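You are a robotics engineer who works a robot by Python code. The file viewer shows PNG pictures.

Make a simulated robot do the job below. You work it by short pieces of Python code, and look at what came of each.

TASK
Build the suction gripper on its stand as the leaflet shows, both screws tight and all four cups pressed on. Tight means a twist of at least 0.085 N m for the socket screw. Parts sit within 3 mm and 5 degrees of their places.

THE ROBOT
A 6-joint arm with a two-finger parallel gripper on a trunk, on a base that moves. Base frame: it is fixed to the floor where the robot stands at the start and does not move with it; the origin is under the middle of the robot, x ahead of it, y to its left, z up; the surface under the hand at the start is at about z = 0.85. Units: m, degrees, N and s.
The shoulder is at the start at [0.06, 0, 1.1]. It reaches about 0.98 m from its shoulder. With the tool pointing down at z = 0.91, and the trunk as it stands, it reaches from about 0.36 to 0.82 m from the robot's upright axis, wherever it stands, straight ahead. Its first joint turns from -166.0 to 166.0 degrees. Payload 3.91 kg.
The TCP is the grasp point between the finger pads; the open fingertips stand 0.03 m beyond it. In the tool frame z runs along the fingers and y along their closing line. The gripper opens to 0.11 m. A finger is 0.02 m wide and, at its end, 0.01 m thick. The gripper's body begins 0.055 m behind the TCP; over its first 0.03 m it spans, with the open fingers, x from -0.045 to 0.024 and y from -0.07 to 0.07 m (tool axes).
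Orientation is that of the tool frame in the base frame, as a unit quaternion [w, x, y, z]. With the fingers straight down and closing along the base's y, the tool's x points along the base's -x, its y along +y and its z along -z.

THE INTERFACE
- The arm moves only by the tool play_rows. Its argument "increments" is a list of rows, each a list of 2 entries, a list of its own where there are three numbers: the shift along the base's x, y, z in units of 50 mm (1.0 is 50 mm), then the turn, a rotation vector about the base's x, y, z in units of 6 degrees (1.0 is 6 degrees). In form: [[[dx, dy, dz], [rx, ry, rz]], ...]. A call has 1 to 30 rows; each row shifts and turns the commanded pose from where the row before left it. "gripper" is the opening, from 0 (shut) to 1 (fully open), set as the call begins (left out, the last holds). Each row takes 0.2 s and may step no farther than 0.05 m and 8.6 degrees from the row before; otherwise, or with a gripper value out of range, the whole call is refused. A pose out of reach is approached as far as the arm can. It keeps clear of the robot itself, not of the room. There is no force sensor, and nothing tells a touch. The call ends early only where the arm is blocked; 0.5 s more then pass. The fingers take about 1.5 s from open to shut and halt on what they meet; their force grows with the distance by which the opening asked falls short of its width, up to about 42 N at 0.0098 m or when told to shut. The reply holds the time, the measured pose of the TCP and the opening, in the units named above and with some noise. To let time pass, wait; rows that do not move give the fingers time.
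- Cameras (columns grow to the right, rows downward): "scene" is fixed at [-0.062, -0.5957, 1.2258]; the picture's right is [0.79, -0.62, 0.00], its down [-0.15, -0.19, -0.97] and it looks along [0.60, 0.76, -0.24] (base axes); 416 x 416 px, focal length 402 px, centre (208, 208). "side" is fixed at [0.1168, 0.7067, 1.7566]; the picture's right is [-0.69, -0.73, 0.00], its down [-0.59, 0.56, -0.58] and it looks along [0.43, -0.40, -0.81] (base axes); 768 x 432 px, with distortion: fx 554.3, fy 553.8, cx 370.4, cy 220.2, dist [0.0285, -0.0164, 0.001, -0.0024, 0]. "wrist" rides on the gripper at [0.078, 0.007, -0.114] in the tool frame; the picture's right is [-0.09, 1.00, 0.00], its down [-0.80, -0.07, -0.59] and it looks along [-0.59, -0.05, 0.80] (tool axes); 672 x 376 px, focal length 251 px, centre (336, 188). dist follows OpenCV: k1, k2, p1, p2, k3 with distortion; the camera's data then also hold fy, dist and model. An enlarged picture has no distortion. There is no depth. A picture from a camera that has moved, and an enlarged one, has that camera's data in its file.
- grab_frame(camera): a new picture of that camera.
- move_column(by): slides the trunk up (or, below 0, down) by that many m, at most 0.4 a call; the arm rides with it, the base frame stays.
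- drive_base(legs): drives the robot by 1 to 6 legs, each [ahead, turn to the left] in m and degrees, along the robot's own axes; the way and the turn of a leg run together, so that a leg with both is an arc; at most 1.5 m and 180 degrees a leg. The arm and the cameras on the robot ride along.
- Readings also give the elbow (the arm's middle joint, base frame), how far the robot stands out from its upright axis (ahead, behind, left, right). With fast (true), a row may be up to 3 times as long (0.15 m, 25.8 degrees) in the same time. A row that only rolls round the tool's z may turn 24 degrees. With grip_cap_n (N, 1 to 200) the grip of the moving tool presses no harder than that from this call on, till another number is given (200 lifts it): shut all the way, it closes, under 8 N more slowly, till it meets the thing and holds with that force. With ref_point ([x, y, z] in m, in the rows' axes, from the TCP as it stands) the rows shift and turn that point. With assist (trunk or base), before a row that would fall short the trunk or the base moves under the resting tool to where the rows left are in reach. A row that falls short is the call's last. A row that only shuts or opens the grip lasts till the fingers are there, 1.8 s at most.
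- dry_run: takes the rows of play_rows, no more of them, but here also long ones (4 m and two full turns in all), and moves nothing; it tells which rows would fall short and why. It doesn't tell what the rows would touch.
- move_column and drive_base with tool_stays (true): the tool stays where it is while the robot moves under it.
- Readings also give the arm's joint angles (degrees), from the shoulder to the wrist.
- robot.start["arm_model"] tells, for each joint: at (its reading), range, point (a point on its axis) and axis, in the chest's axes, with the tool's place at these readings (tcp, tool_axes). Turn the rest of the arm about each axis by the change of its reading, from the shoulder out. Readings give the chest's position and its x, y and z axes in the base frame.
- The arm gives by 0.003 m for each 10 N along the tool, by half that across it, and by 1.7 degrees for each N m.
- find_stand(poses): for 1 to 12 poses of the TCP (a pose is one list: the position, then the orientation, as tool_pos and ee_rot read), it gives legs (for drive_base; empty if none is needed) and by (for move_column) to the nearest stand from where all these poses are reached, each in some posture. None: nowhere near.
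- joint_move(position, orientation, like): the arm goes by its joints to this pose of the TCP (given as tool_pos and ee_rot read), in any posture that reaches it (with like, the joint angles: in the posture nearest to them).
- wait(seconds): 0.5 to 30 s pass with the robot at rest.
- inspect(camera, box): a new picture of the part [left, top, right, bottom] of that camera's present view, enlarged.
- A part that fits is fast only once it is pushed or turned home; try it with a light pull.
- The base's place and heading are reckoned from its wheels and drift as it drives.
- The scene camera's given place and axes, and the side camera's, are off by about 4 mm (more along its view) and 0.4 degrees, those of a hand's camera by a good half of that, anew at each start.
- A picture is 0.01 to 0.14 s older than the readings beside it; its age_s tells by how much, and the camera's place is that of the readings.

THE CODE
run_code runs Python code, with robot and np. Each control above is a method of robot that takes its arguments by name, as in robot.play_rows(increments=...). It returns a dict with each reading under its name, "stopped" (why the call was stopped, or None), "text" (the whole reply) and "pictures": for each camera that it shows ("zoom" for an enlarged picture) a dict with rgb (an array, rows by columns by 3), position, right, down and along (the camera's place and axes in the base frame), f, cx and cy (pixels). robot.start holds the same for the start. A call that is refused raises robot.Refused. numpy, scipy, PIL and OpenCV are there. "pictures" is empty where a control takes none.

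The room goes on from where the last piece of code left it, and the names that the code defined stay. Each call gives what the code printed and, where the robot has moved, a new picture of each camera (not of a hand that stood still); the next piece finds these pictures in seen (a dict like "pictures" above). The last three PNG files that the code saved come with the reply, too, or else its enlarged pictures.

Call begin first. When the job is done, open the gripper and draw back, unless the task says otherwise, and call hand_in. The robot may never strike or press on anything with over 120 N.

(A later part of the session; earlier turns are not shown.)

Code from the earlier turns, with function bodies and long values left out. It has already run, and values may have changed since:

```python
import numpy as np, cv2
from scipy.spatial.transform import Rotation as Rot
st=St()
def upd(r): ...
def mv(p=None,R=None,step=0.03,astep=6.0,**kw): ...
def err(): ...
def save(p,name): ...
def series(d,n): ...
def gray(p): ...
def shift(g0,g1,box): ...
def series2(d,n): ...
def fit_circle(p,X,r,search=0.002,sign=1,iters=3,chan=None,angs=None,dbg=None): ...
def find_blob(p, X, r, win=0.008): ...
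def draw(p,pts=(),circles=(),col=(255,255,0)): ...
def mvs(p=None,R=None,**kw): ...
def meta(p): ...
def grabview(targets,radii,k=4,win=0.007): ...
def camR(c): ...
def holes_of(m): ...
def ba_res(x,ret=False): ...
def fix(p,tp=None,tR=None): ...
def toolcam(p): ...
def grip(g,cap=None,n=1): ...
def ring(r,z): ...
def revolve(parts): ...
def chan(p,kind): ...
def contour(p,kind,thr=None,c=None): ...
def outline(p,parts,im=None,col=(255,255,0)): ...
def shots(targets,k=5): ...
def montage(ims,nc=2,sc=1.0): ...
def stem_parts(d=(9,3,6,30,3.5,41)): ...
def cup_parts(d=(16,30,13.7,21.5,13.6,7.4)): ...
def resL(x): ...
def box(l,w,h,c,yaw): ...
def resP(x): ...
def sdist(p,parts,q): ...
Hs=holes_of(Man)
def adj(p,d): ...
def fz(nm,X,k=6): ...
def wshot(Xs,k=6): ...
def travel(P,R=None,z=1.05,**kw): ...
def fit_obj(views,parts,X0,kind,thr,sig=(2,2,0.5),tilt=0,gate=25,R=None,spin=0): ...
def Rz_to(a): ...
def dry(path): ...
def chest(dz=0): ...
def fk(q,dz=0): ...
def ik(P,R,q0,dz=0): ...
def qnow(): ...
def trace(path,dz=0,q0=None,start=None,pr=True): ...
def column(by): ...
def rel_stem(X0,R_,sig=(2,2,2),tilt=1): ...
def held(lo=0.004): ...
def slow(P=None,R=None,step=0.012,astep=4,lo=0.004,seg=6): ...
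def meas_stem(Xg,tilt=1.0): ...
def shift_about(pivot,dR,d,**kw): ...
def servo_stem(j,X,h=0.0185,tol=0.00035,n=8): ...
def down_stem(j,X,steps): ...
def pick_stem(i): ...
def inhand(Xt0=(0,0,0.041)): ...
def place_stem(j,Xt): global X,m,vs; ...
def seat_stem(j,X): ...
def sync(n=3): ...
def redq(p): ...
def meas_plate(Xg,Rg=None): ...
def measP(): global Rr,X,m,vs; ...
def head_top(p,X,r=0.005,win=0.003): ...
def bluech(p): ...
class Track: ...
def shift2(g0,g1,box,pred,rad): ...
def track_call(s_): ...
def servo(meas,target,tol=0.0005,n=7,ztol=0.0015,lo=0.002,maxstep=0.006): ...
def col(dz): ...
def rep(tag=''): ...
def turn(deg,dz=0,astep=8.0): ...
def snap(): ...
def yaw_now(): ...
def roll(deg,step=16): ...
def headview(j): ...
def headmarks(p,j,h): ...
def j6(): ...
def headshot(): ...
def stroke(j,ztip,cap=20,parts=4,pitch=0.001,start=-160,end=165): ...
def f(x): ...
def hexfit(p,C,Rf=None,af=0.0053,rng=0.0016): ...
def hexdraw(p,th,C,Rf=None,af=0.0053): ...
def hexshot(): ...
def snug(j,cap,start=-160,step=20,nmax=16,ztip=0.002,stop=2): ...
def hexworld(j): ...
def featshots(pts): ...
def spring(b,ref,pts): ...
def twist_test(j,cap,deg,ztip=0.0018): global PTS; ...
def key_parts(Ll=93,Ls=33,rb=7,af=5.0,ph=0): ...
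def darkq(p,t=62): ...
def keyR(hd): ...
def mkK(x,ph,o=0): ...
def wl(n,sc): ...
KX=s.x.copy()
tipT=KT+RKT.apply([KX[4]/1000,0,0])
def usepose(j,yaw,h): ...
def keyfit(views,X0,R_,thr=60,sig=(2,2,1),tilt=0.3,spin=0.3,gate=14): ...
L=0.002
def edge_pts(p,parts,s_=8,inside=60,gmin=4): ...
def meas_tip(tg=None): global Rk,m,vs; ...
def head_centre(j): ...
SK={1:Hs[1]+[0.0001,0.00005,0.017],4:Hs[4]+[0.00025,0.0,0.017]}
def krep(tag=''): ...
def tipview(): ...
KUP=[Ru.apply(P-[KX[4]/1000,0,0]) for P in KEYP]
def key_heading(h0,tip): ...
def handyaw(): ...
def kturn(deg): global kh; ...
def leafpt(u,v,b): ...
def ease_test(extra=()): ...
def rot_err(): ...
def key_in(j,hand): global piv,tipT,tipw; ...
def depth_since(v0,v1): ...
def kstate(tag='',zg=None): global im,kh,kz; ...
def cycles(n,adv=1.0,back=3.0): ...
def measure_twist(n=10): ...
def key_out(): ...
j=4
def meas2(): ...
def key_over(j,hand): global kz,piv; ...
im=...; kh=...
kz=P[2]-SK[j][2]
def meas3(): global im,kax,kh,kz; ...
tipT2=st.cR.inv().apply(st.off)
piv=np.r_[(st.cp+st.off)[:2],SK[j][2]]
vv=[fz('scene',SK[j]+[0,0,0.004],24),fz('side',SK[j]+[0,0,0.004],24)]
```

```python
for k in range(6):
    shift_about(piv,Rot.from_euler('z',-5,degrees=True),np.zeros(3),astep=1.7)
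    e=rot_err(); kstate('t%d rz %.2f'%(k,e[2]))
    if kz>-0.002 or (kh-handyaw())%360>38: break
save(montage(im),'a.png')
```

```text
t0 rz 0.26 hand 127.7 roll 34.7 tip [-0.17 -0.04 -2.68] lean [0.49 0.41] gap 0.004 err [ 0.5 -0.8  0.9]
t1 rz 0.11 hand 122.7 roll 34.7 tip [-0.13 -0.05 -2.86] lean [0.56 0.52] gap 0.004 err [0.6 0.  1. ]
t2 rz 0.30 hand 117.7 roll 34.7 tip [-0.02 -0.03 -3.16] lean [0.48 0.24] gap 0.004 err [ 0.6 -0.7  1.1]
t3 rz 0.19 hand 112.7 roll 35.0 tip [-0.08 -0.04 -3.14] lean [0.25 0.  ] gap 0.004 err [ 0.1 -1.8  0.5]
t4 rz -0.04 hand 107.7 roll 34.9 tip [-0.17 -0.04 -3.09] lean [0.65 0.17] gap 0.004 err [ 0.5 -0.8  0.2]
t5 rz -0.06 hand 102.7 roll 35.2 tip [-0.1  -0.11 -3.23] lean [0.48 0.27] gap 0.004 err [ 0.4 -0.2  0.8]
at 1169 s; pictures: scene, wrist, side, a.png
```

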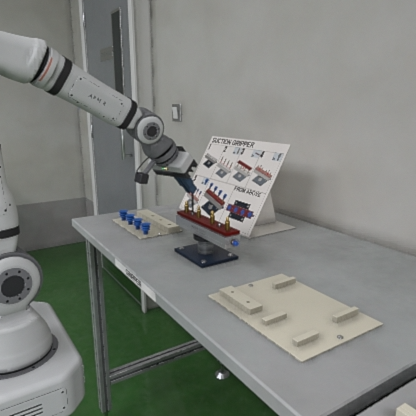

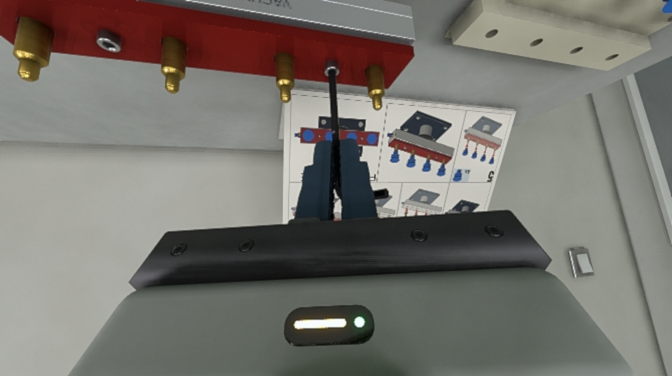

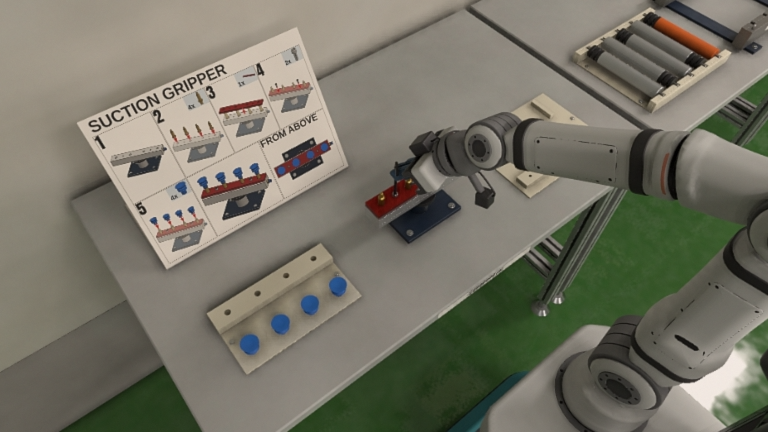

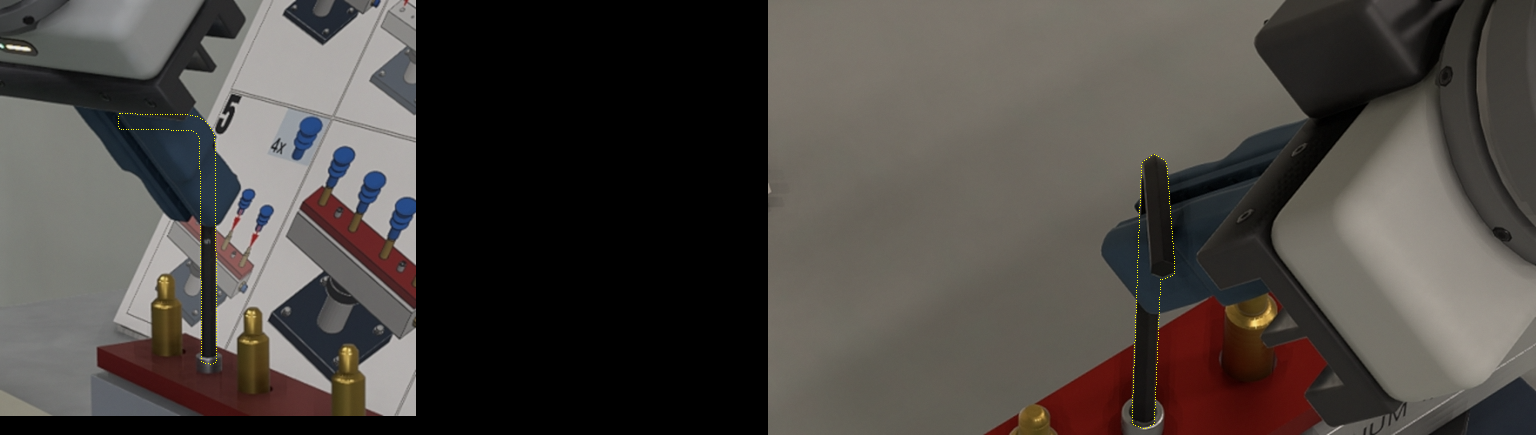

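```python
measure_twist(12)
```

```text
 back [-0.31 -0.48 -0.34 -0.24 -0.28 -0.02  0.16 -0.15 -0.01 -0.16 -0.03 -0.12] 
 fwd  [0.35 0.36 0.18 0.54 0.22 0.17 0.53 0.39 0.19 0.22 0.19 0.01] 
 give 0.441 +- 0.068 deg
loaded hand 96.7 roll 37.6 tip [-0.01 -0.08 -3.32] lean [0.49 0.36] gap 0.004 err [-0.4  0.7 -0.1]
 back [-0.02 -0.03 -0.09 -0.12  0.15 -0.06 -0.1  -0.11 -0.18 -0.23 -0.   -0.09] 
 fwd  [0.04 0.35 0.3  0.27 0.05 0.11 0.26 0.3  0.19 0.2  0.34 0.28] 
 give 0.298 +- 0.048 deg
free hand 102.2 roll 32.7 tip [ 0.14 -0.23 -3.6 ] lean [0.77 0.54] gap 0.0045 err [-0.6 -0.5  1. ]
TWIST 0.084 +- 0.049 N m
at 1206 s; pictures: scene, wrist, side, 2715_zoom.png, 2766_zoom.png, 2767_zoom.png
```

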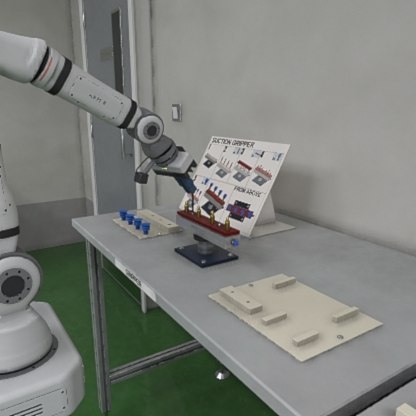

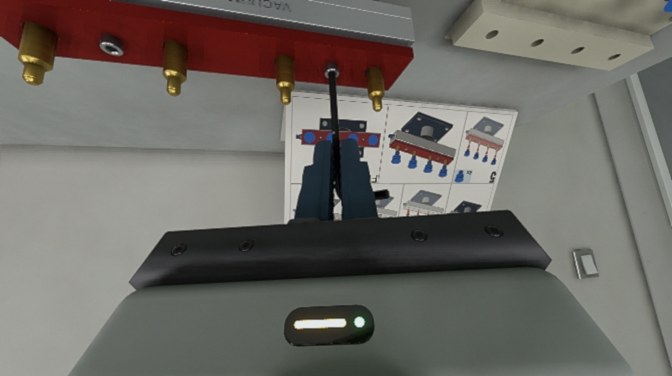

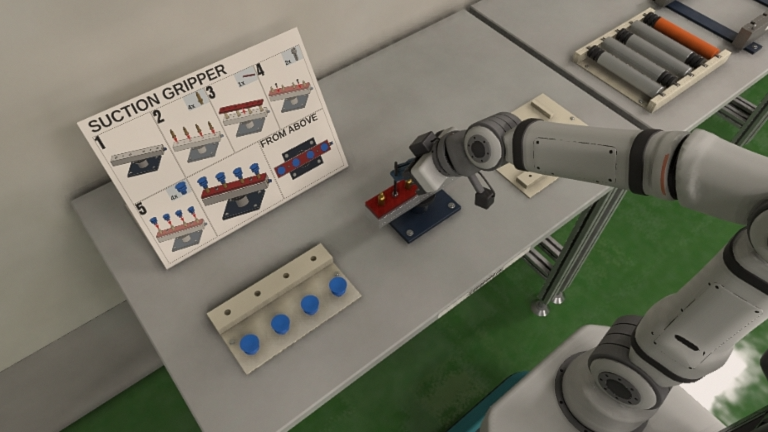

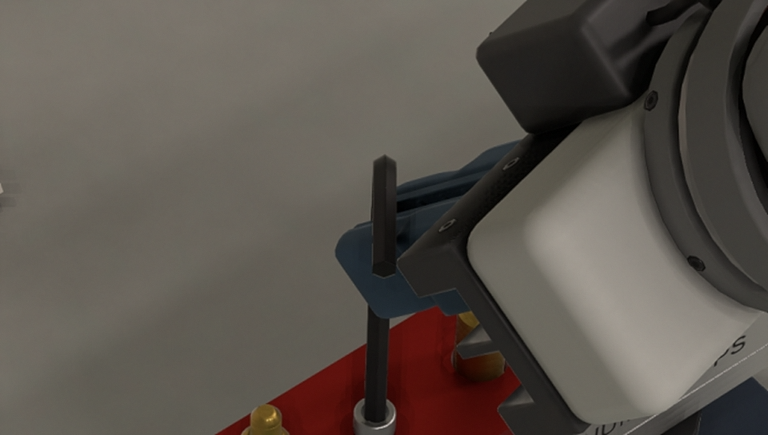

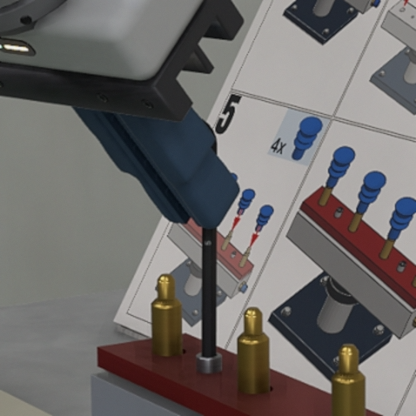

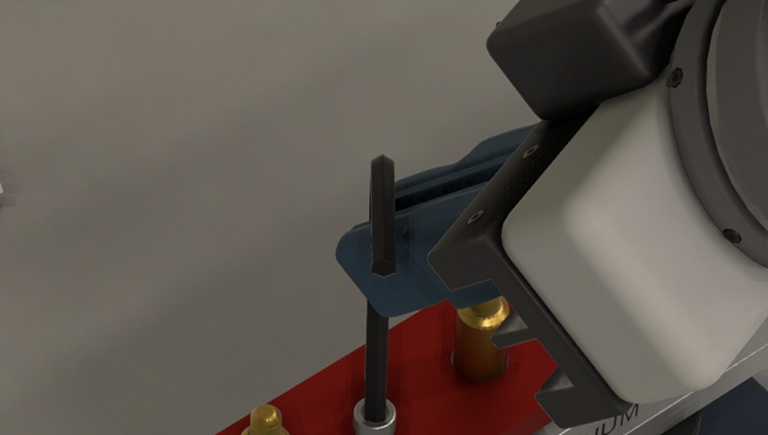

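```python
shift_about(piv,Rot.from_euler('z',5,degrees=True),np.zeros(3),astep=2); kstate('unl')
col(0.004); kstate('up',kz+0.004); col(0.004); kstate('up',kz+0.004); col(0.012); kstate('up',kz+0.012)
w=wshot([SK[j]],6)[0]; th,C,sc=hexfit(w,Hs[j]+[0,0,0.0163],rng=0.002); print('wrist',th,sc, 'kh',kh)
save(montage([hexdraw(w,th,C)]+im),'a.png')
```

```text
unl hand 107.2 roll 32.2 tip [ 0.06 -0.17 -3.41] lean [0.72 0.72] gap 0.0045 err [-0.7 -0.2  0.1]
up hand 107.2 roll 32.1 tip [-0.14  0.15  0.44] lean [0.88 0.43] gap 0.0045 err [-1.3 -0.1  1.3]
up hand 107.2 roll 31.9 tip [-0.05  0.11  4.5 ] lean [0.88 0.45] gap 0.0045 err [-0.4  0.4  0.4]
up hand 107.2 roll 31.3 tip [-0.13  0.16 16.51] lean [0.96 0.39] gap 0.0045 err [-1.3 -0.9  1.4]
wrist 50.179675790170506 0.727053020689387 kh 138.50483838805238
at 1213 s; pictures: scene, wrist, side, a.png
```

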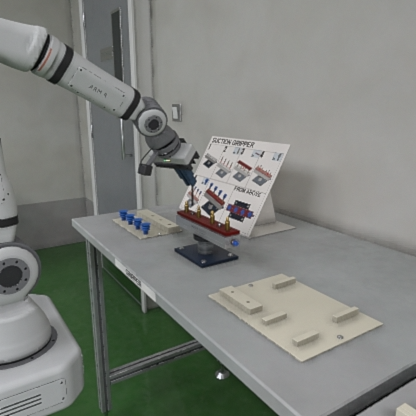

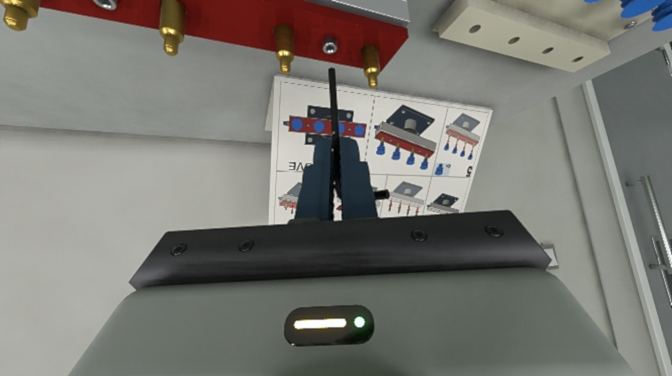

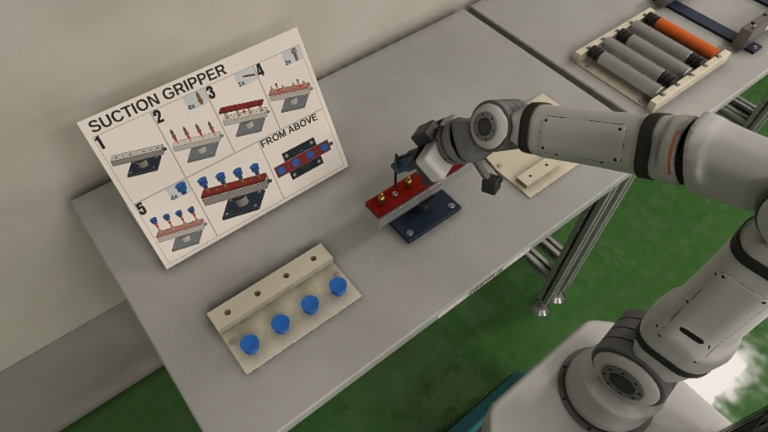

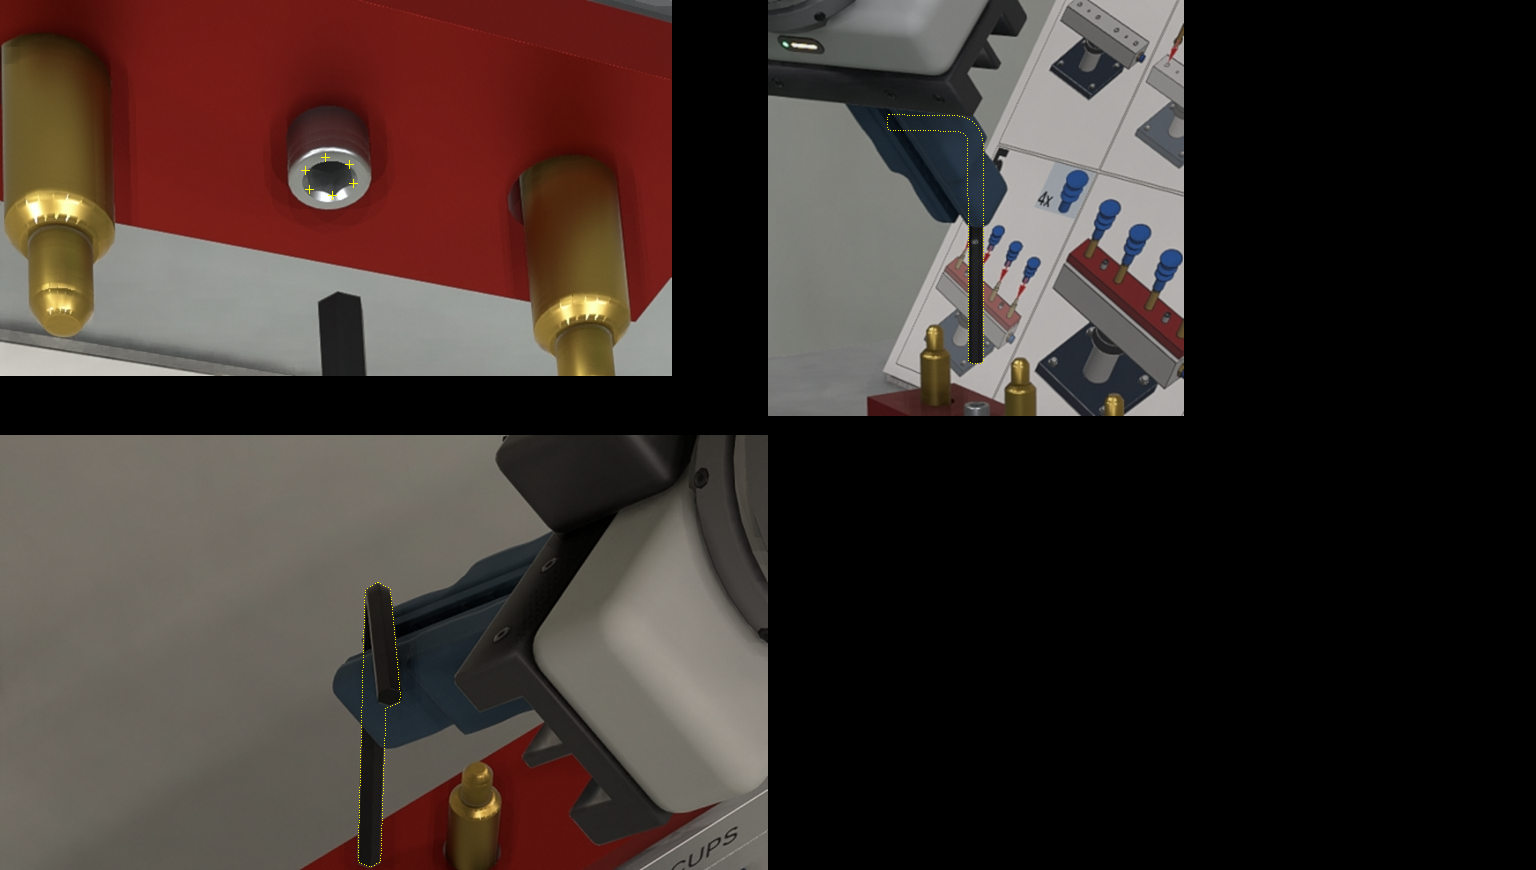

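```python
def reseat(hand):
    global piv,kz
    X=meas3(); d=((hand-handyaw()+180)%360)-180
    dR=Rot.from_euler('z',d,degrees=True)*Rz_to(kax).inv()
    n=max(1,int(np.ceil(abs(d)/15)))
    for k in range(n): shift_about(X,Rot.from_rotvec(dR.as_rotvec()/n),np.zeros(3),astep=3,step=0.008)
    upd(robot.wait(seconds=0.5)); X=meas3(); print(((X-SK[j])*1000).round(2),np.degrees(kax[:2]).round(2))
    dR=Rz_to(kax).inv() if np.degrees(np.arccos(kax[2]))>0.6 else Rot.identity()
    shift_about(X,dR,SK[j]+[0,0,0.0035]-X,step=0.003); kz=0.0035
    P=servo(meas3,SK[j]+[0,0,0.003],tol=0.0003,n=16,ztol=0.0015)
    piv=np.r_[(st.cp+st.off)[:2],SK[j][2]]; kstate('over'); print('piv',(piv-SK[j])*1000,'kh',kh%360)
reseat(168.9)
save(montage(im),'a.png')
```

```text
[ 0.45  1.07 17.12] [-0.09  0.08]
  err mm [0.31 0.79 1.  ]
  err mm [-0.16  0.08 -0.27]
over hand 168.9 roll 32.9 tip [-0.17  0.09  2.71] lean [-0.17  0.12] gap 0.0045 err [-0.2  0.9  0.4]
piv [-0.0818  0.0399  0.    ] kh 201.8262996888717
at 1224 s; pictures: scene, wrist, side, a.png
```

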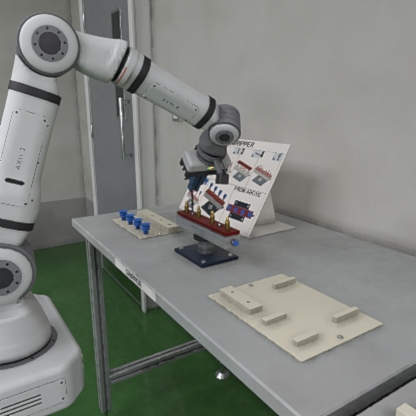

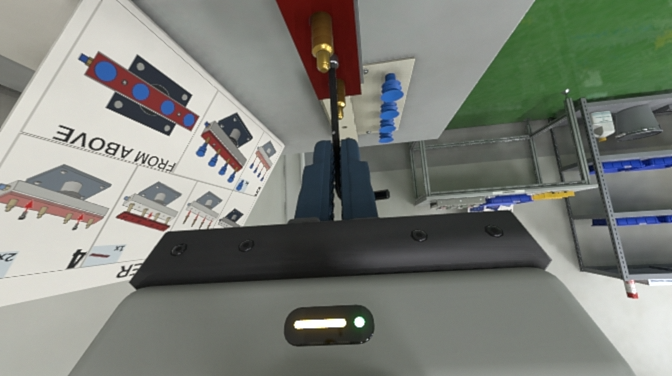

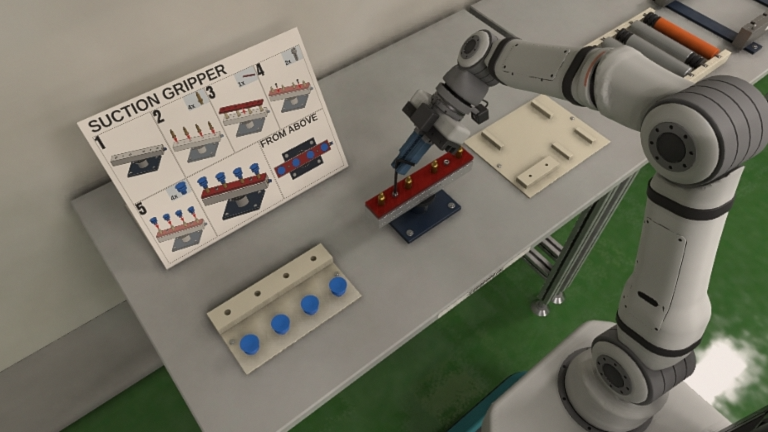

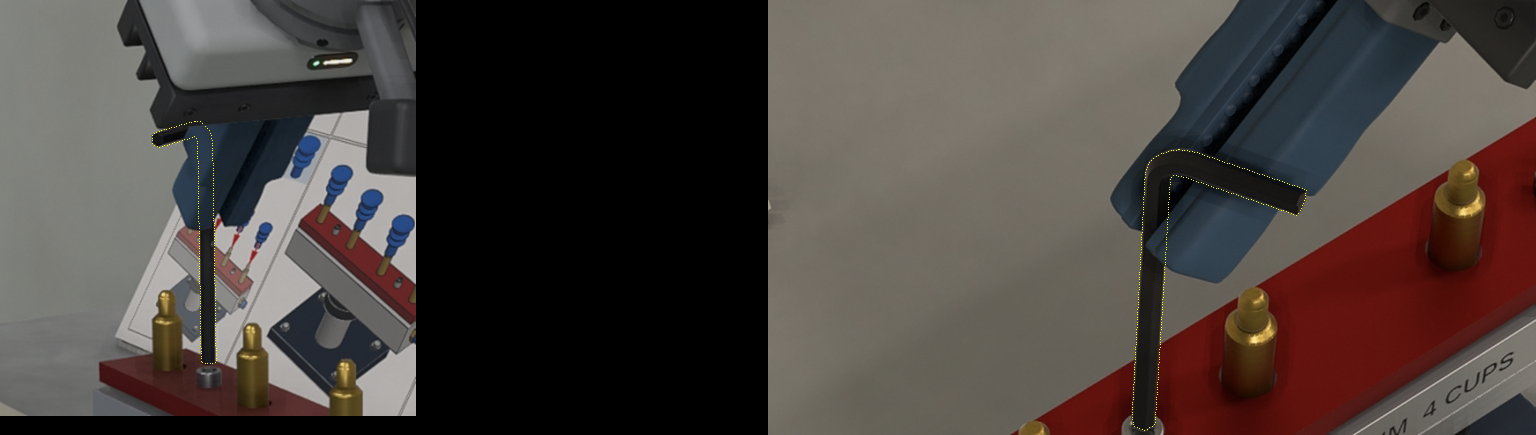

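```python
def key_in():
    col(-(kz-0.0001)); kstate('a',0.0)
    for k in range(5):
        z0=kz
        if kz<-0.0029: return True
        col(-0.001); kstate('b',kz-0.0008)
        if z0-kz<0.0003 and k>=1: print('hang'); return False
    return kz<-0.0029
ok=key_in()
if ok:
    for k in range(10):
        shift_about(piv,Rot.from_euler('z',-4,degrees=True),np.zeros(3),astep=1.4)
        e=rot_err(); kstate('t%d rz %.2f'%(k,e[2])); print('    kh',round(kh%360,1))
        if kz>-0.002 or (kh-handyaw())%360>41: break
save(montage(im),'a.png')
```

```text
a hand 168.9 roll 32.8 tip [-0.49 -0.58  0.23] lean [-0.22  0.01] gap 0.0045 err [0.3 0.3 1.5]
b hand 168.9 roll 31.0 tip [-0.2   0.03 -0.75] lean [-0.07 -0.76] gap 0.0045 err [-0.1 -0.3 -0.3]
b hand 168.9 roll 32.7 tip [ 0.05 -0.27 -1.99] lean [-0.43  0.03] gap 0.0045 err [-0.3  0.5  1.5]
b hand 168.9 roll 32.3 tip [-0.11 -0.23 -2.45] lean [-0.17 -0.06] gap 0.0045 err [-0.2  0.5  2.3]
b hand 168.9 roll 31.2 tip [-0.07 -0.11 -3.26] lean [-0.11 -0.41] gap 0.0045 err [ 0.2 -0.   1.3]
t0 rz 0.03 hand 164.9 roll 32.4 tip [-0.02 -0.26 -3.38] lean [ 0.03 -0.07] gap 0.0045 err [ 0.6 -0.3  1.6]
    kh 197.3
t1 rz 0.27 hand 160.9 roll 35.3 tip [-0.   -0.21 -3.39] lean [-0.24 -0.22] gap 0.0045 err [-0.  -0.5  0.4]
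    kh 196.2
t2 rz 0.42 hand 156.9 roll 39.0 tip [ 0.04 -0.19 -3.41] lean [-0.05  0.29] gap 0.0043 err [ 0.8 -0.7  1. ]
    kh 195.9
t3 rz 0.81 hand 152.9 roll 41.4 tip [ 0.02 -0.11 -3.44] lean [-0.04  0.5 ] gap 0.0043 err [2.2 0.7 1.4]
    kh 194.3
at 1238 s; pictures: scene, wrist, side, a.png
```

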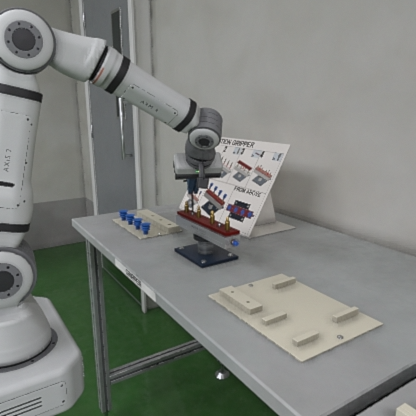

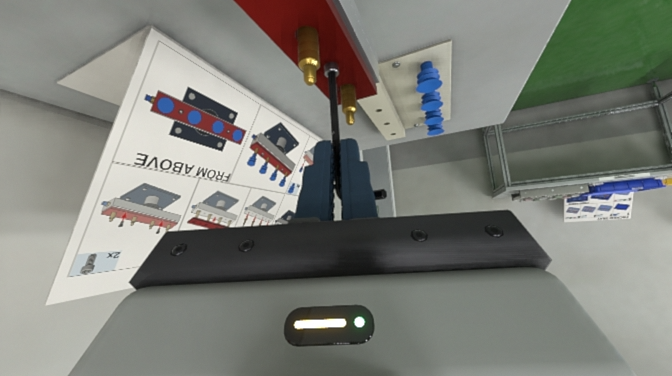

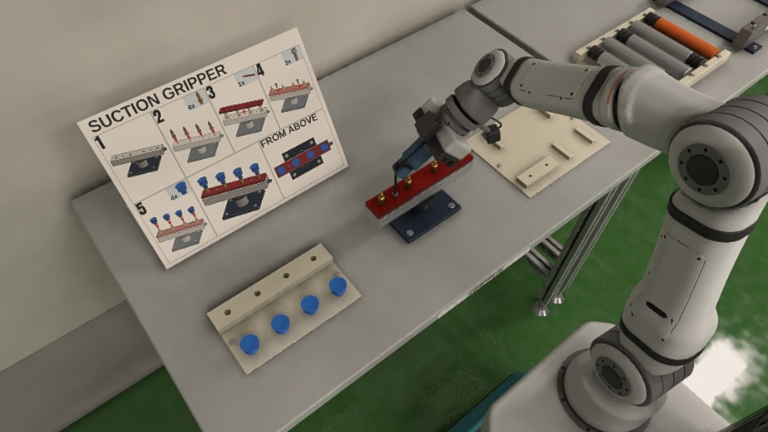

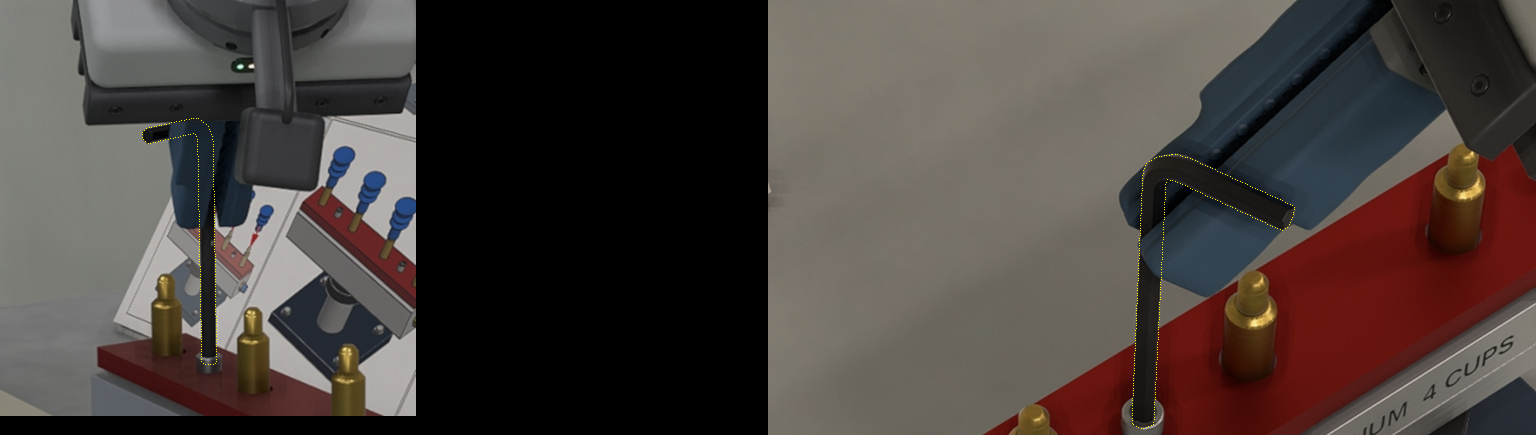

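```python
def tz(a): shift_about(piv,Rot.from_euler('z',a,degrees=True),np.zeros(3),astep=2.0)
def cyc2(n,span=11,adv=0.0):
    U=[];Ld=[]
    for k in range(n):
        tz(span+2.5); tz(-2.5); U.append(rot_err()[2])
        tz(-(span-2.5)); tz(-2.5-adv); Ld.append(rot_err()[2]); held(L)
        if k%4==3: kstate(' c'); print('    kh',round(kh%360,1))
    U=np.array(U);Ld=np.array(Ld); d=Ld-U
    print(' U',U.round(2),'\n L',Ld.round(2),'\n give %.3f +- %.3f deg -> %.3f N m'%(d.mean(),d.std(ddof=1)/np.sqrt(n),d.mean()/1.7)); return d
dF=cyc2(12)
```

```text
c hand 152.9 roll 38.9 tip [ 0.03  0.21 -3.02] lean [-0.81 -0.02] gap 0.0044 err [-0.3 -1.5  2.5]
    kh 191.8
 c hand 152.9 roll 40.0 tip [ 0.03  0.   -3.25] lean [-2.33  0.85] gap 0.0043 err [-2.4 -0.4  2. ]
    kh 192.9
 c hand 152.9 roll 37.7 tip [-0.4   0.41 -3.65] lean [-3.2   1.25] gap 0.0038 err [-7.1 -0.3  1.1]
    kh 190.6
 U [-0.    0.21  0.12  0.03  0.17  0.04 -0.05  0.07  0.07 -0.04  0.04  0.04] 
 L [ 0.7   0.41  0.25  0.55  0.23  0.33 -0.02  0.48  0.27  0.51  0.1   0.52] 
 give 0.301 +- 0.065 deg -> 0.177 N m
at 1291 s; pictures: scene, wrist, side, 2912_zoom.png, 2938_zoom.png, 2939_zoom.png
```

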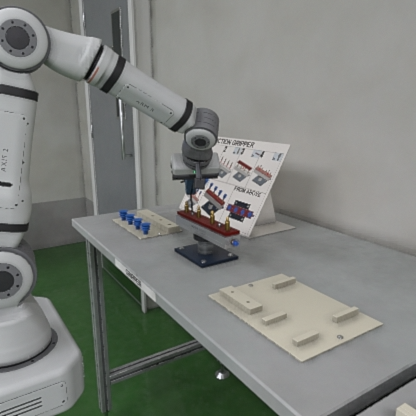

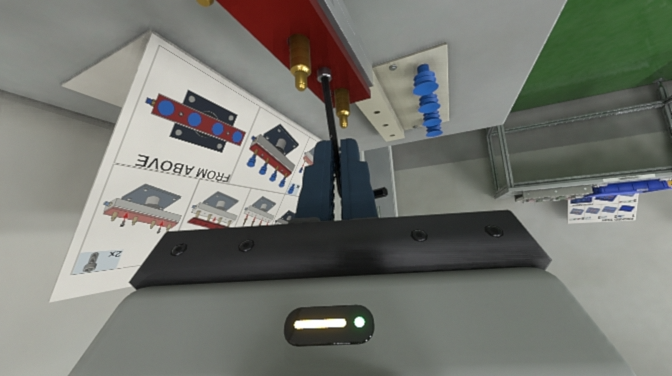

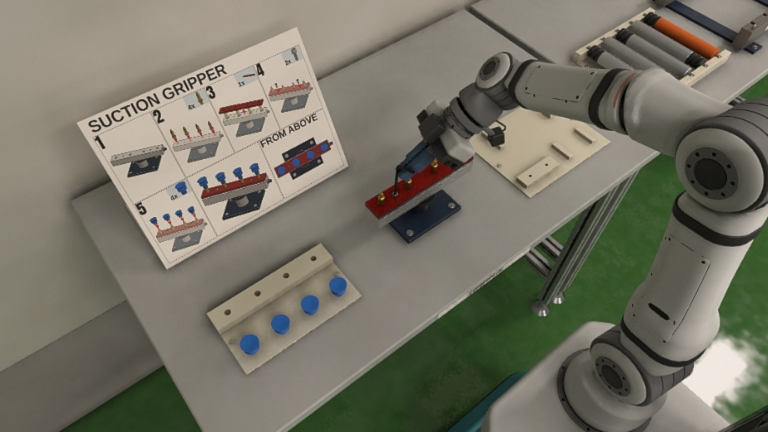

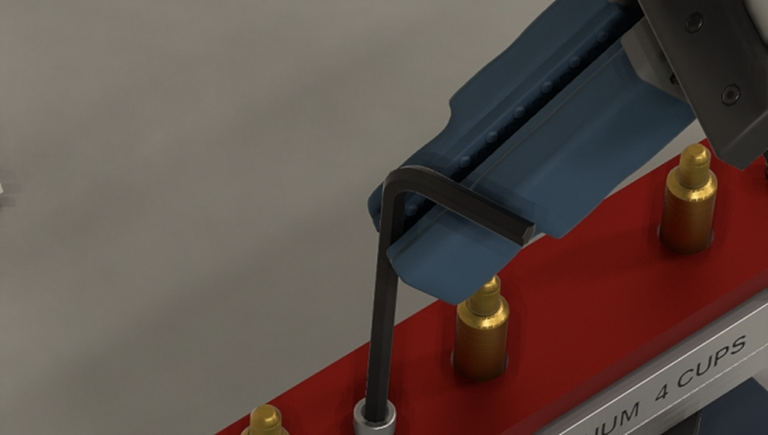

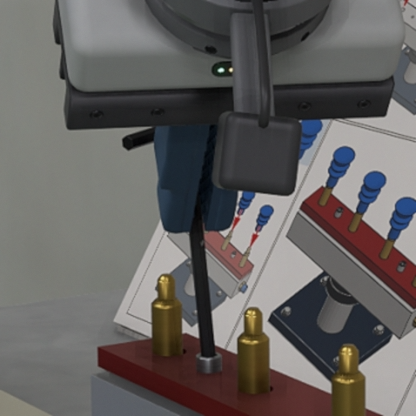

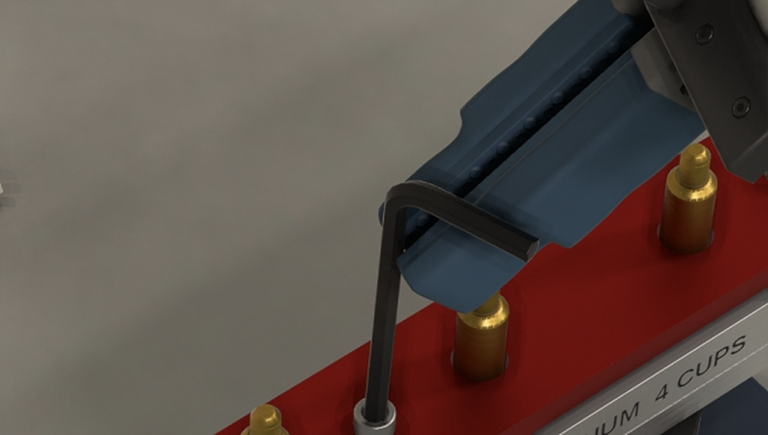

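```python
ps=[]
for k in range(4):
    upd(robot.wait(seconds=0.5)); ps.append(st.p)
print(np.array(ps)-st.cp, rot_err())
goal=st.cp.copy(); st.cp=np.mean(ps,0)
e=rot_err(); 
mv(st.cp+(goal-st.cp)*np.array([0.6,0.6,0]),step=0.0015); kstate('back1')
mv(np.r_[goal[:2],st.cp[2]],step=0.0015); kstate('back2')
tz(8); kstate('unl'); print(kh%360, rot_err())
save(montage(im),'a.png')
```

```text
[[-0.0071 -0.0003  0.0011]
 [-0.0071 -0.0003  0.0011]
 [-0.0071 -0.0003  0.0011]
 [-0.0072 -0.0003  0.0011]] [ 0.2845 -0.1083  0.0773]
back1 hand 152.9 roll 41.0 tip [ 0.08 -0.05 -3.24] lean [-1.37  3.05] gap 0.0035 err [-0.1 -0.   0.4]
back2 hand 152.9 roll 41.3 tip [ 0.16  0.13 -3.11] lean [0.65 2.98] gap 0.0034 err [-0.6 -0.7  0.4]
unl hand 160.9 roll 32.6 tip [ 0.07  0.3  -2.82] lean [0.31 3.23] gap 0.0041 err [-0.1  1.1 -0.2]
193.4934169127656 [0.4196 0.2205 0.2455]
at 1298 s; pictures: scene, wrist, side, a.png
```

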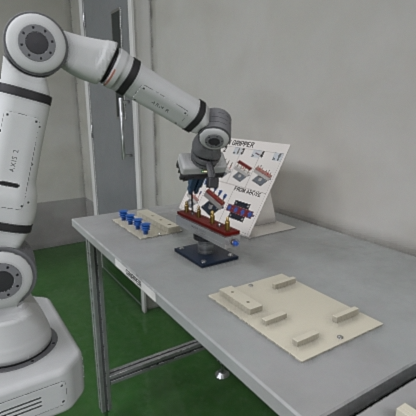

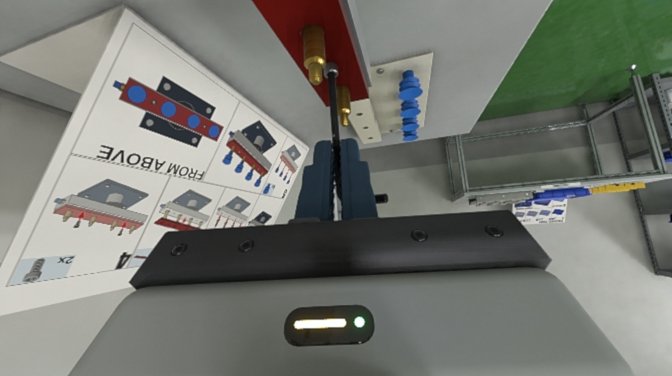

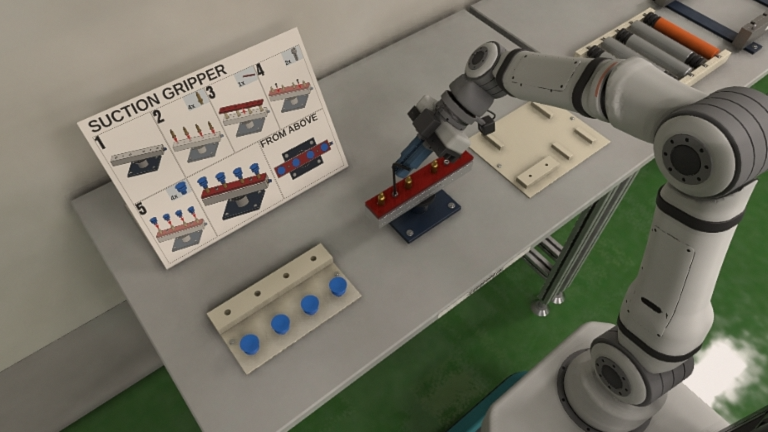

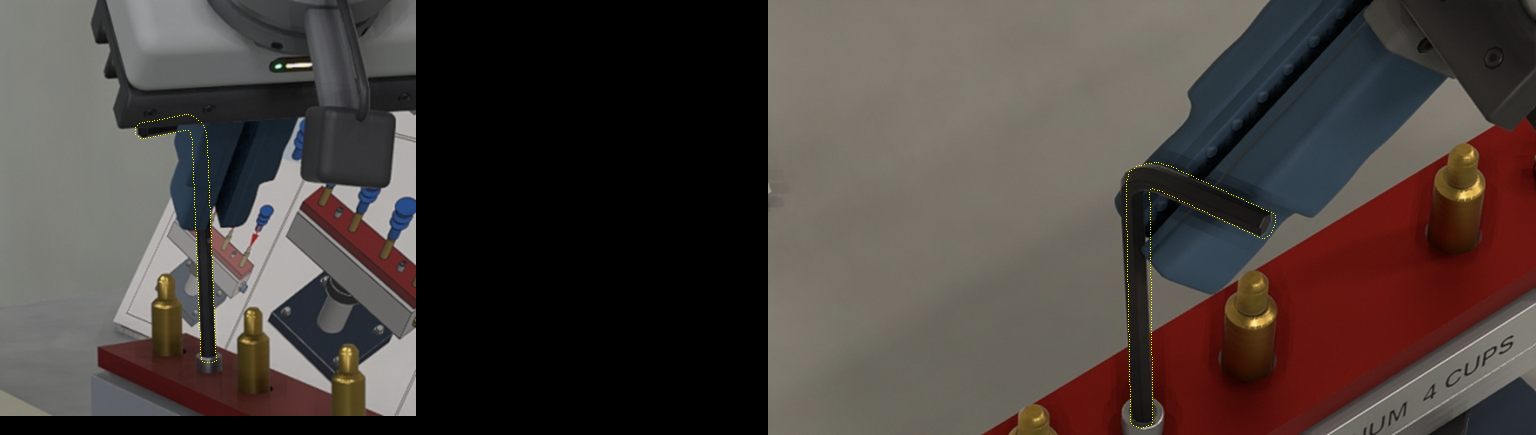

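```python
def key_heading2(h0,tip,ax0=(0,0,1)):
    vs=[fz('scene',tip+[0,0,0.06],7),fz('side',tip+[0,0,0.07],8)]
    X=tip; Rk=Rz_to(ax0)*Rot.from_euler('z',h0,degrees=True)
    for s_ in (10,8,5,4,3,3):
        mm=[Rk.apply(P)+X for P in KUP]
        X,Rk,m,q=fit_obj(vs,KUP,X,lambda p:edge_pts(p,mm,s_,inside=50,gmin=2.5),0,sig=(0.5,0.5,1),tilt=2,spin=10,R=Rk,gate=30)
    xa=Rk.apply([1,0,0]); return np.degrees(np.arctan2(xa[1],xa[0])),X,Rk.apply([0,0,1]),[outline(p,m) for p in vs],Rk
kh,X,kax,im,Rkk=key_heading2(193.5,SK[j]+[0,0,kz],(0.005,0.056,1))
print(kh%360,(X-SK[j])*1000,np.degrees(kax[:2]))
def in_tool(X,kax):
    a=st.cR.inv().apply(X-st.p); d=st.cR.inv().apply(kax)
    print('tipT',a.round(4),'dir',d.round(3),' crossing x=+10,0,-10:',[ (a+d*((x-a[0])/d[0])).round(4) for x in (0.01,0,-0.01)])
in_tool(X,kax)
c=st.p+st.cR.apply([0,0,0.025])
save(montage(im),'a.png'); save(montage([fz('scene',c,14)['rgb'],fz('side',c,18)['rgb'],wshot([c],5)[0]['rgb']]),'b.png')
```

```text
196.01303135029156 [ 0.0384 -0.049  -3.0845] [0.7437 4.4226]
tipT [ 0.0393 -0.0006  0.0745] dir [-0.742  0.01  -0.67 ]  crossing x=+10,0,-10: [array([ 0.01  , -0.0002,  0.048 ]), array([ 0.    , -0.0001,  0.039 ]), array([-0.01  ,  0.0001,  0.03  ])]
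at 1298 s; pictures: a.png, b.png
```

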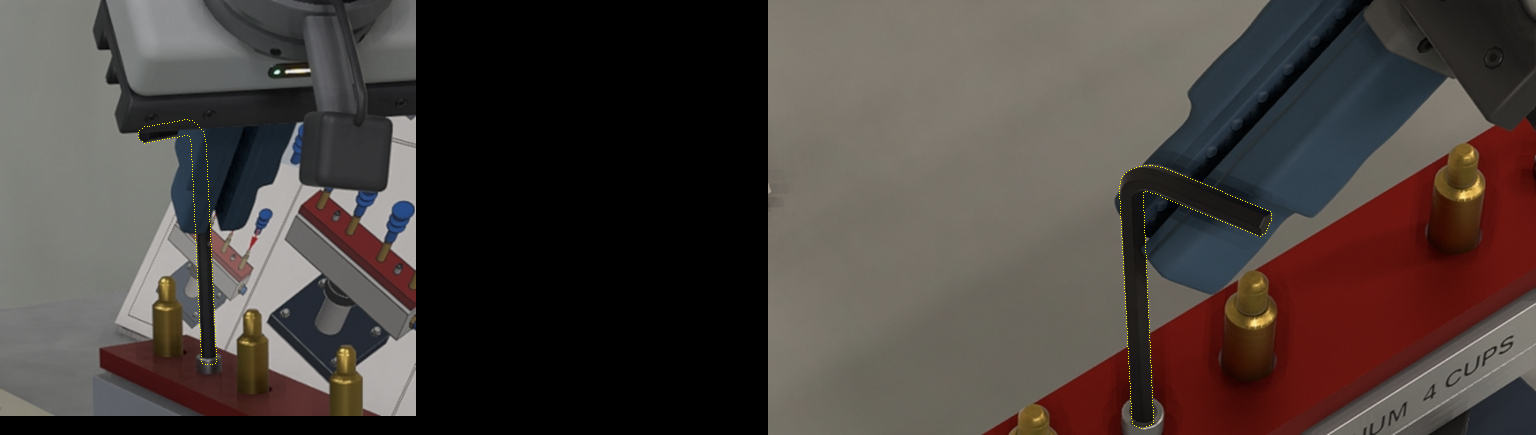

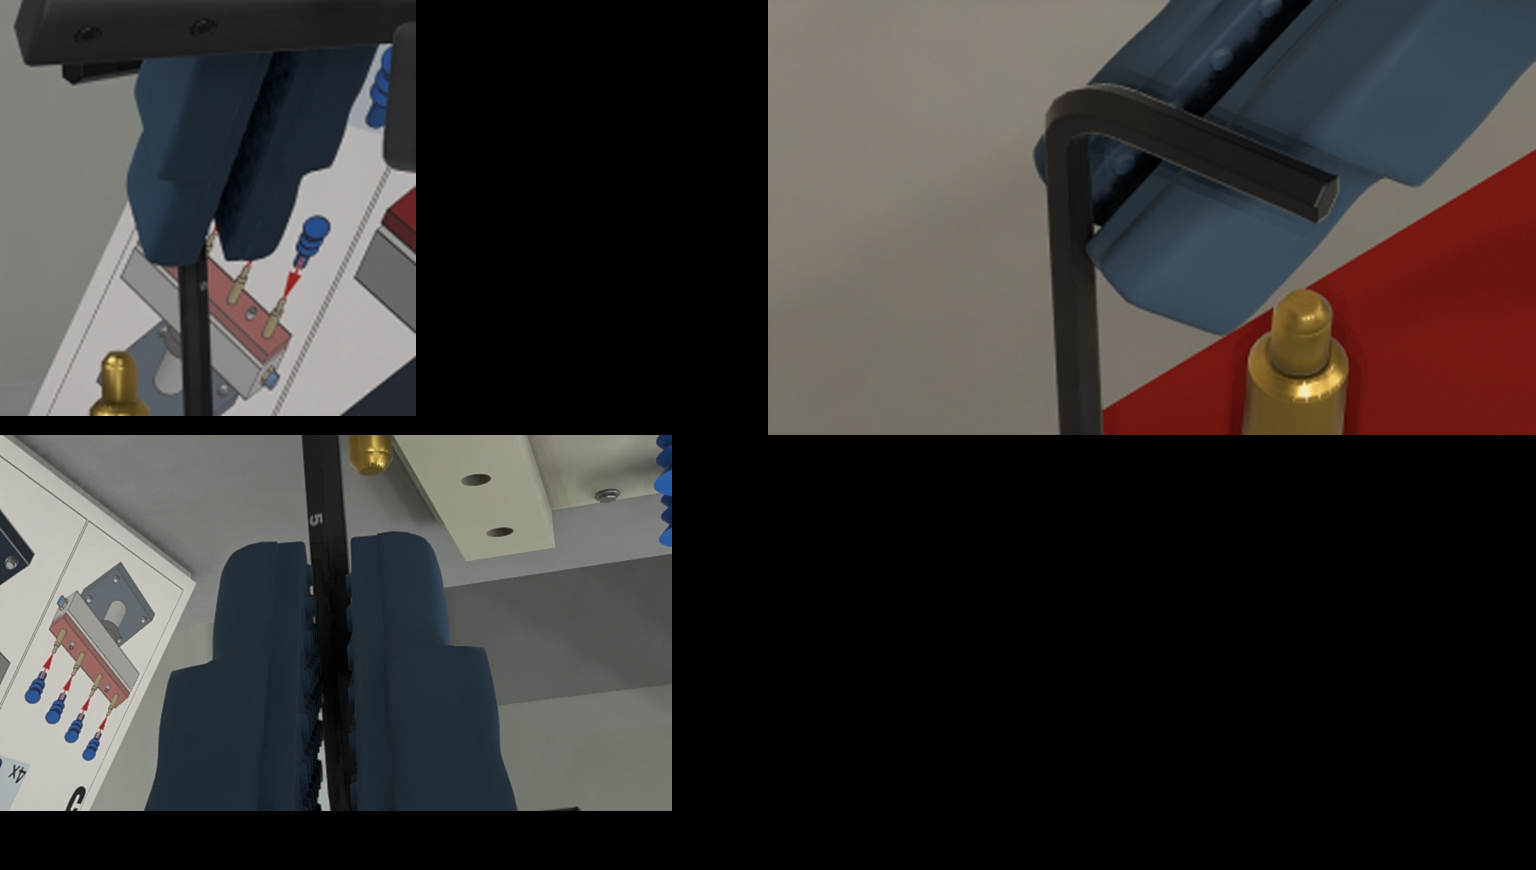

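```python
print(KX, 'pitch',np.degrees(np.arccos(-st.cR.apply([0,0,1])[2])))
h=np.radians(handyaw()); toward=np.array([np.cos(h+np.pi/2),np.sin(h+np.pi/2),0]); print(toward, st.cR.apply([0,0,-1]))
def k2(tag=''):
    global kh,X,kax,im,Rkk,kz
    upd(robot.wait(seconds=0.5))
    kh,X,kax,im,Rkk=key_heading2(kh,SK[j]+[0,0,kz],kax); kz=X[2]-SK[j][2]
    print(tag,'hand',round(handyaw(),1),'kh',round(kh%360,1),'roll',round((kh-handyaw())%360,1),'tip',((X-SK[j])*1000).round(2),'lean',np.degrees(kax[:2]).round(2),'gap',st.gap,'err',err()[0].round(1)); in_tool(X,kax)
want=np.array([0,0,1.])+toward*np.tan(np.radians(2))
dR=Rz_to(want)*Rz_to(kax).inv(); X0_=X.copy()
for k in range(2):
    d=Rot.from_rotvec(dR.as_rotvec()/2); shift_about(X0_,d,np.zeros(3),astep=1.0); kax=d.apply(kax); k2('tilt')
save(montage(im),'a.png')
```

```text
[ 412.2307 -238.2537  866.7038   73.2313   91.6869   32.7675    7.5594    0.4233    0.222     0.0155   -0.1545   -0.5836    0.5671    0.0727
    0.455     0.1603    0.5374    0.7223    0.2479] pitch 43.487745224318736
[-0.3273 -0.9449  0.    ] [-0.227  -0.6497  0.7255]
tilt hand 160.9 kh 193.7 roll 32.7 tip [-0.25  0.34 -4.8 ] lean [ 1.58 -0.06] gap 0.0041 err [1.3 0.7 0.6]
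tipT [0.0409 0.0012 0.0763] dir [-0.733 -0.023 -0.68 ]  crossing x=+10,0,-10: [array([0.01  , 0.0002, 0.0476]), array([ 0.    , -0.0001,  0.0383]), array([-0.01  , -0.0004,  0.029 ])]
tilt hand 160.9 kh 193.2 roll 32.3 tip [-0.38  0.35 -4.7 ] lean [ 0.45 -3.17] gap 0.0041 err [ 0.4  1.5 -0.3]
tipT [0.0405 0.0003 0.0752] dir [-0.732 -0.015 -0.681]  crossing x=+10,0,-10: [array([ 0.01  , -0.0004,  0.0467]), array([ 0.    , -0.0006,  0.0374]), array([-0.01  , -0.0008,  0.0281])]
at 1301 s; pictures: scene, wrist, side, a.png
```

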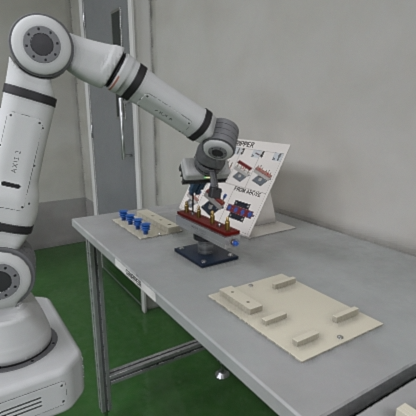

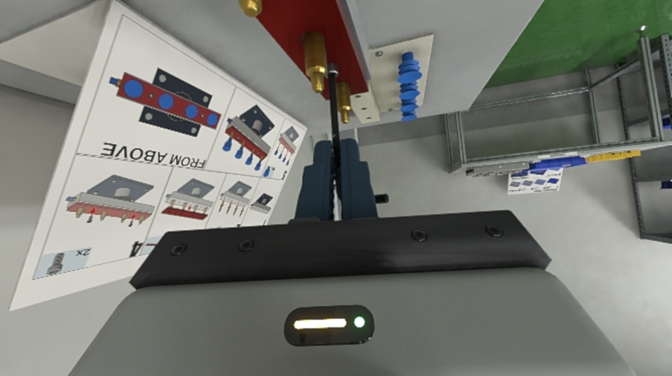

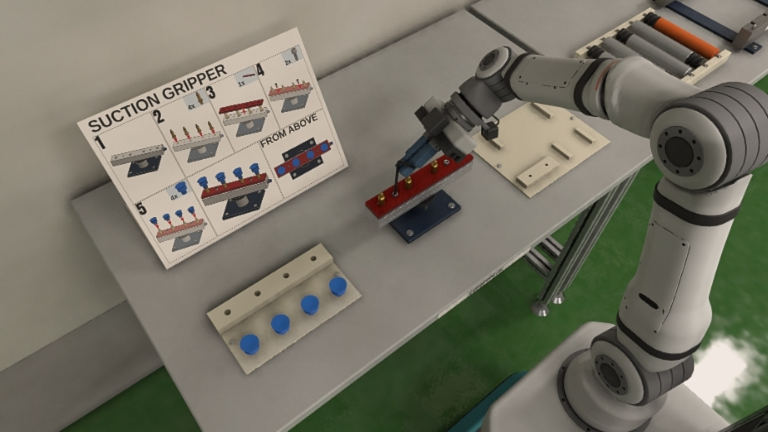

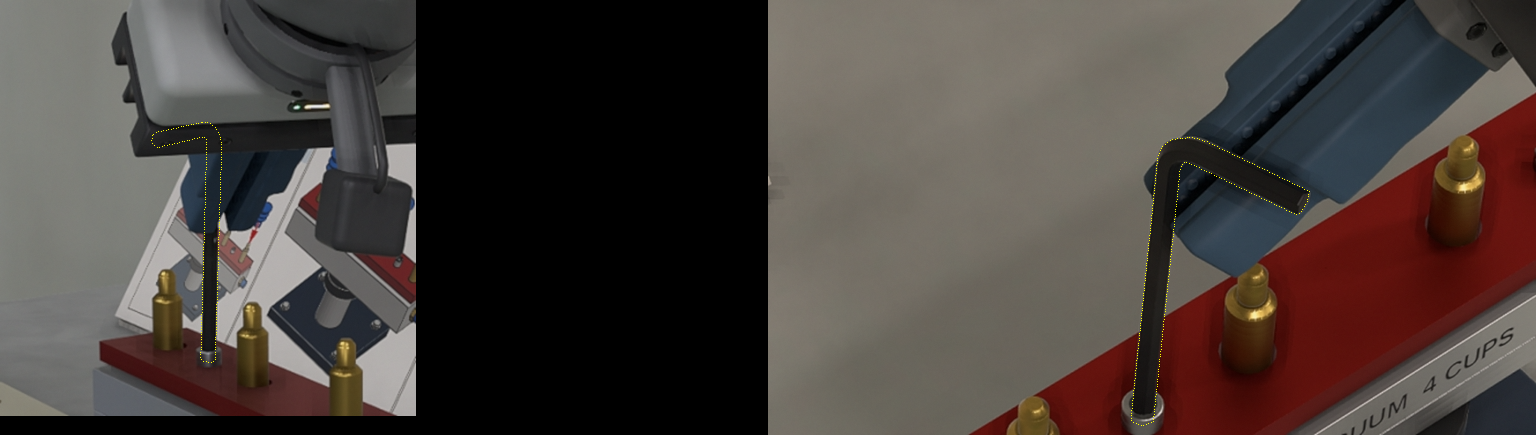

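```python
grip(0.008); upd(robot.wait(seconds=1.0)); print(st.gap)
k2('open')
c=st.p+st.cR.apply([0,0,0.025])
save(montage(im),'a.png'); save(montage([fz('scene',SK[j]+[0,0,0.02],12)['rgb'],fz('side',c,14)['rgb'],wshot([c],4)[0]['rgb']]),'b.png')
```

```text
0.0084
open hand 160.9 kh 197.2 roll 36.3 tip [-0.36  0.13 -5.08] lean [-0.43 -1.43] gap 0.0084 err [ 0.3  1.6 -0.4]
tipT [0.0409 0.     0.0751] dir [-0.748  0.009 -0.664]  crossing x=+10,0,-10: [array([0.01  , 0.0004, 0.0477]), array([0.    , 0.0006, 0.0388]), array([-0.01  ,  0.0007,  0.03  ])]
at 1303 s; pictures: scene, wrist, side, a.png, b.png
```

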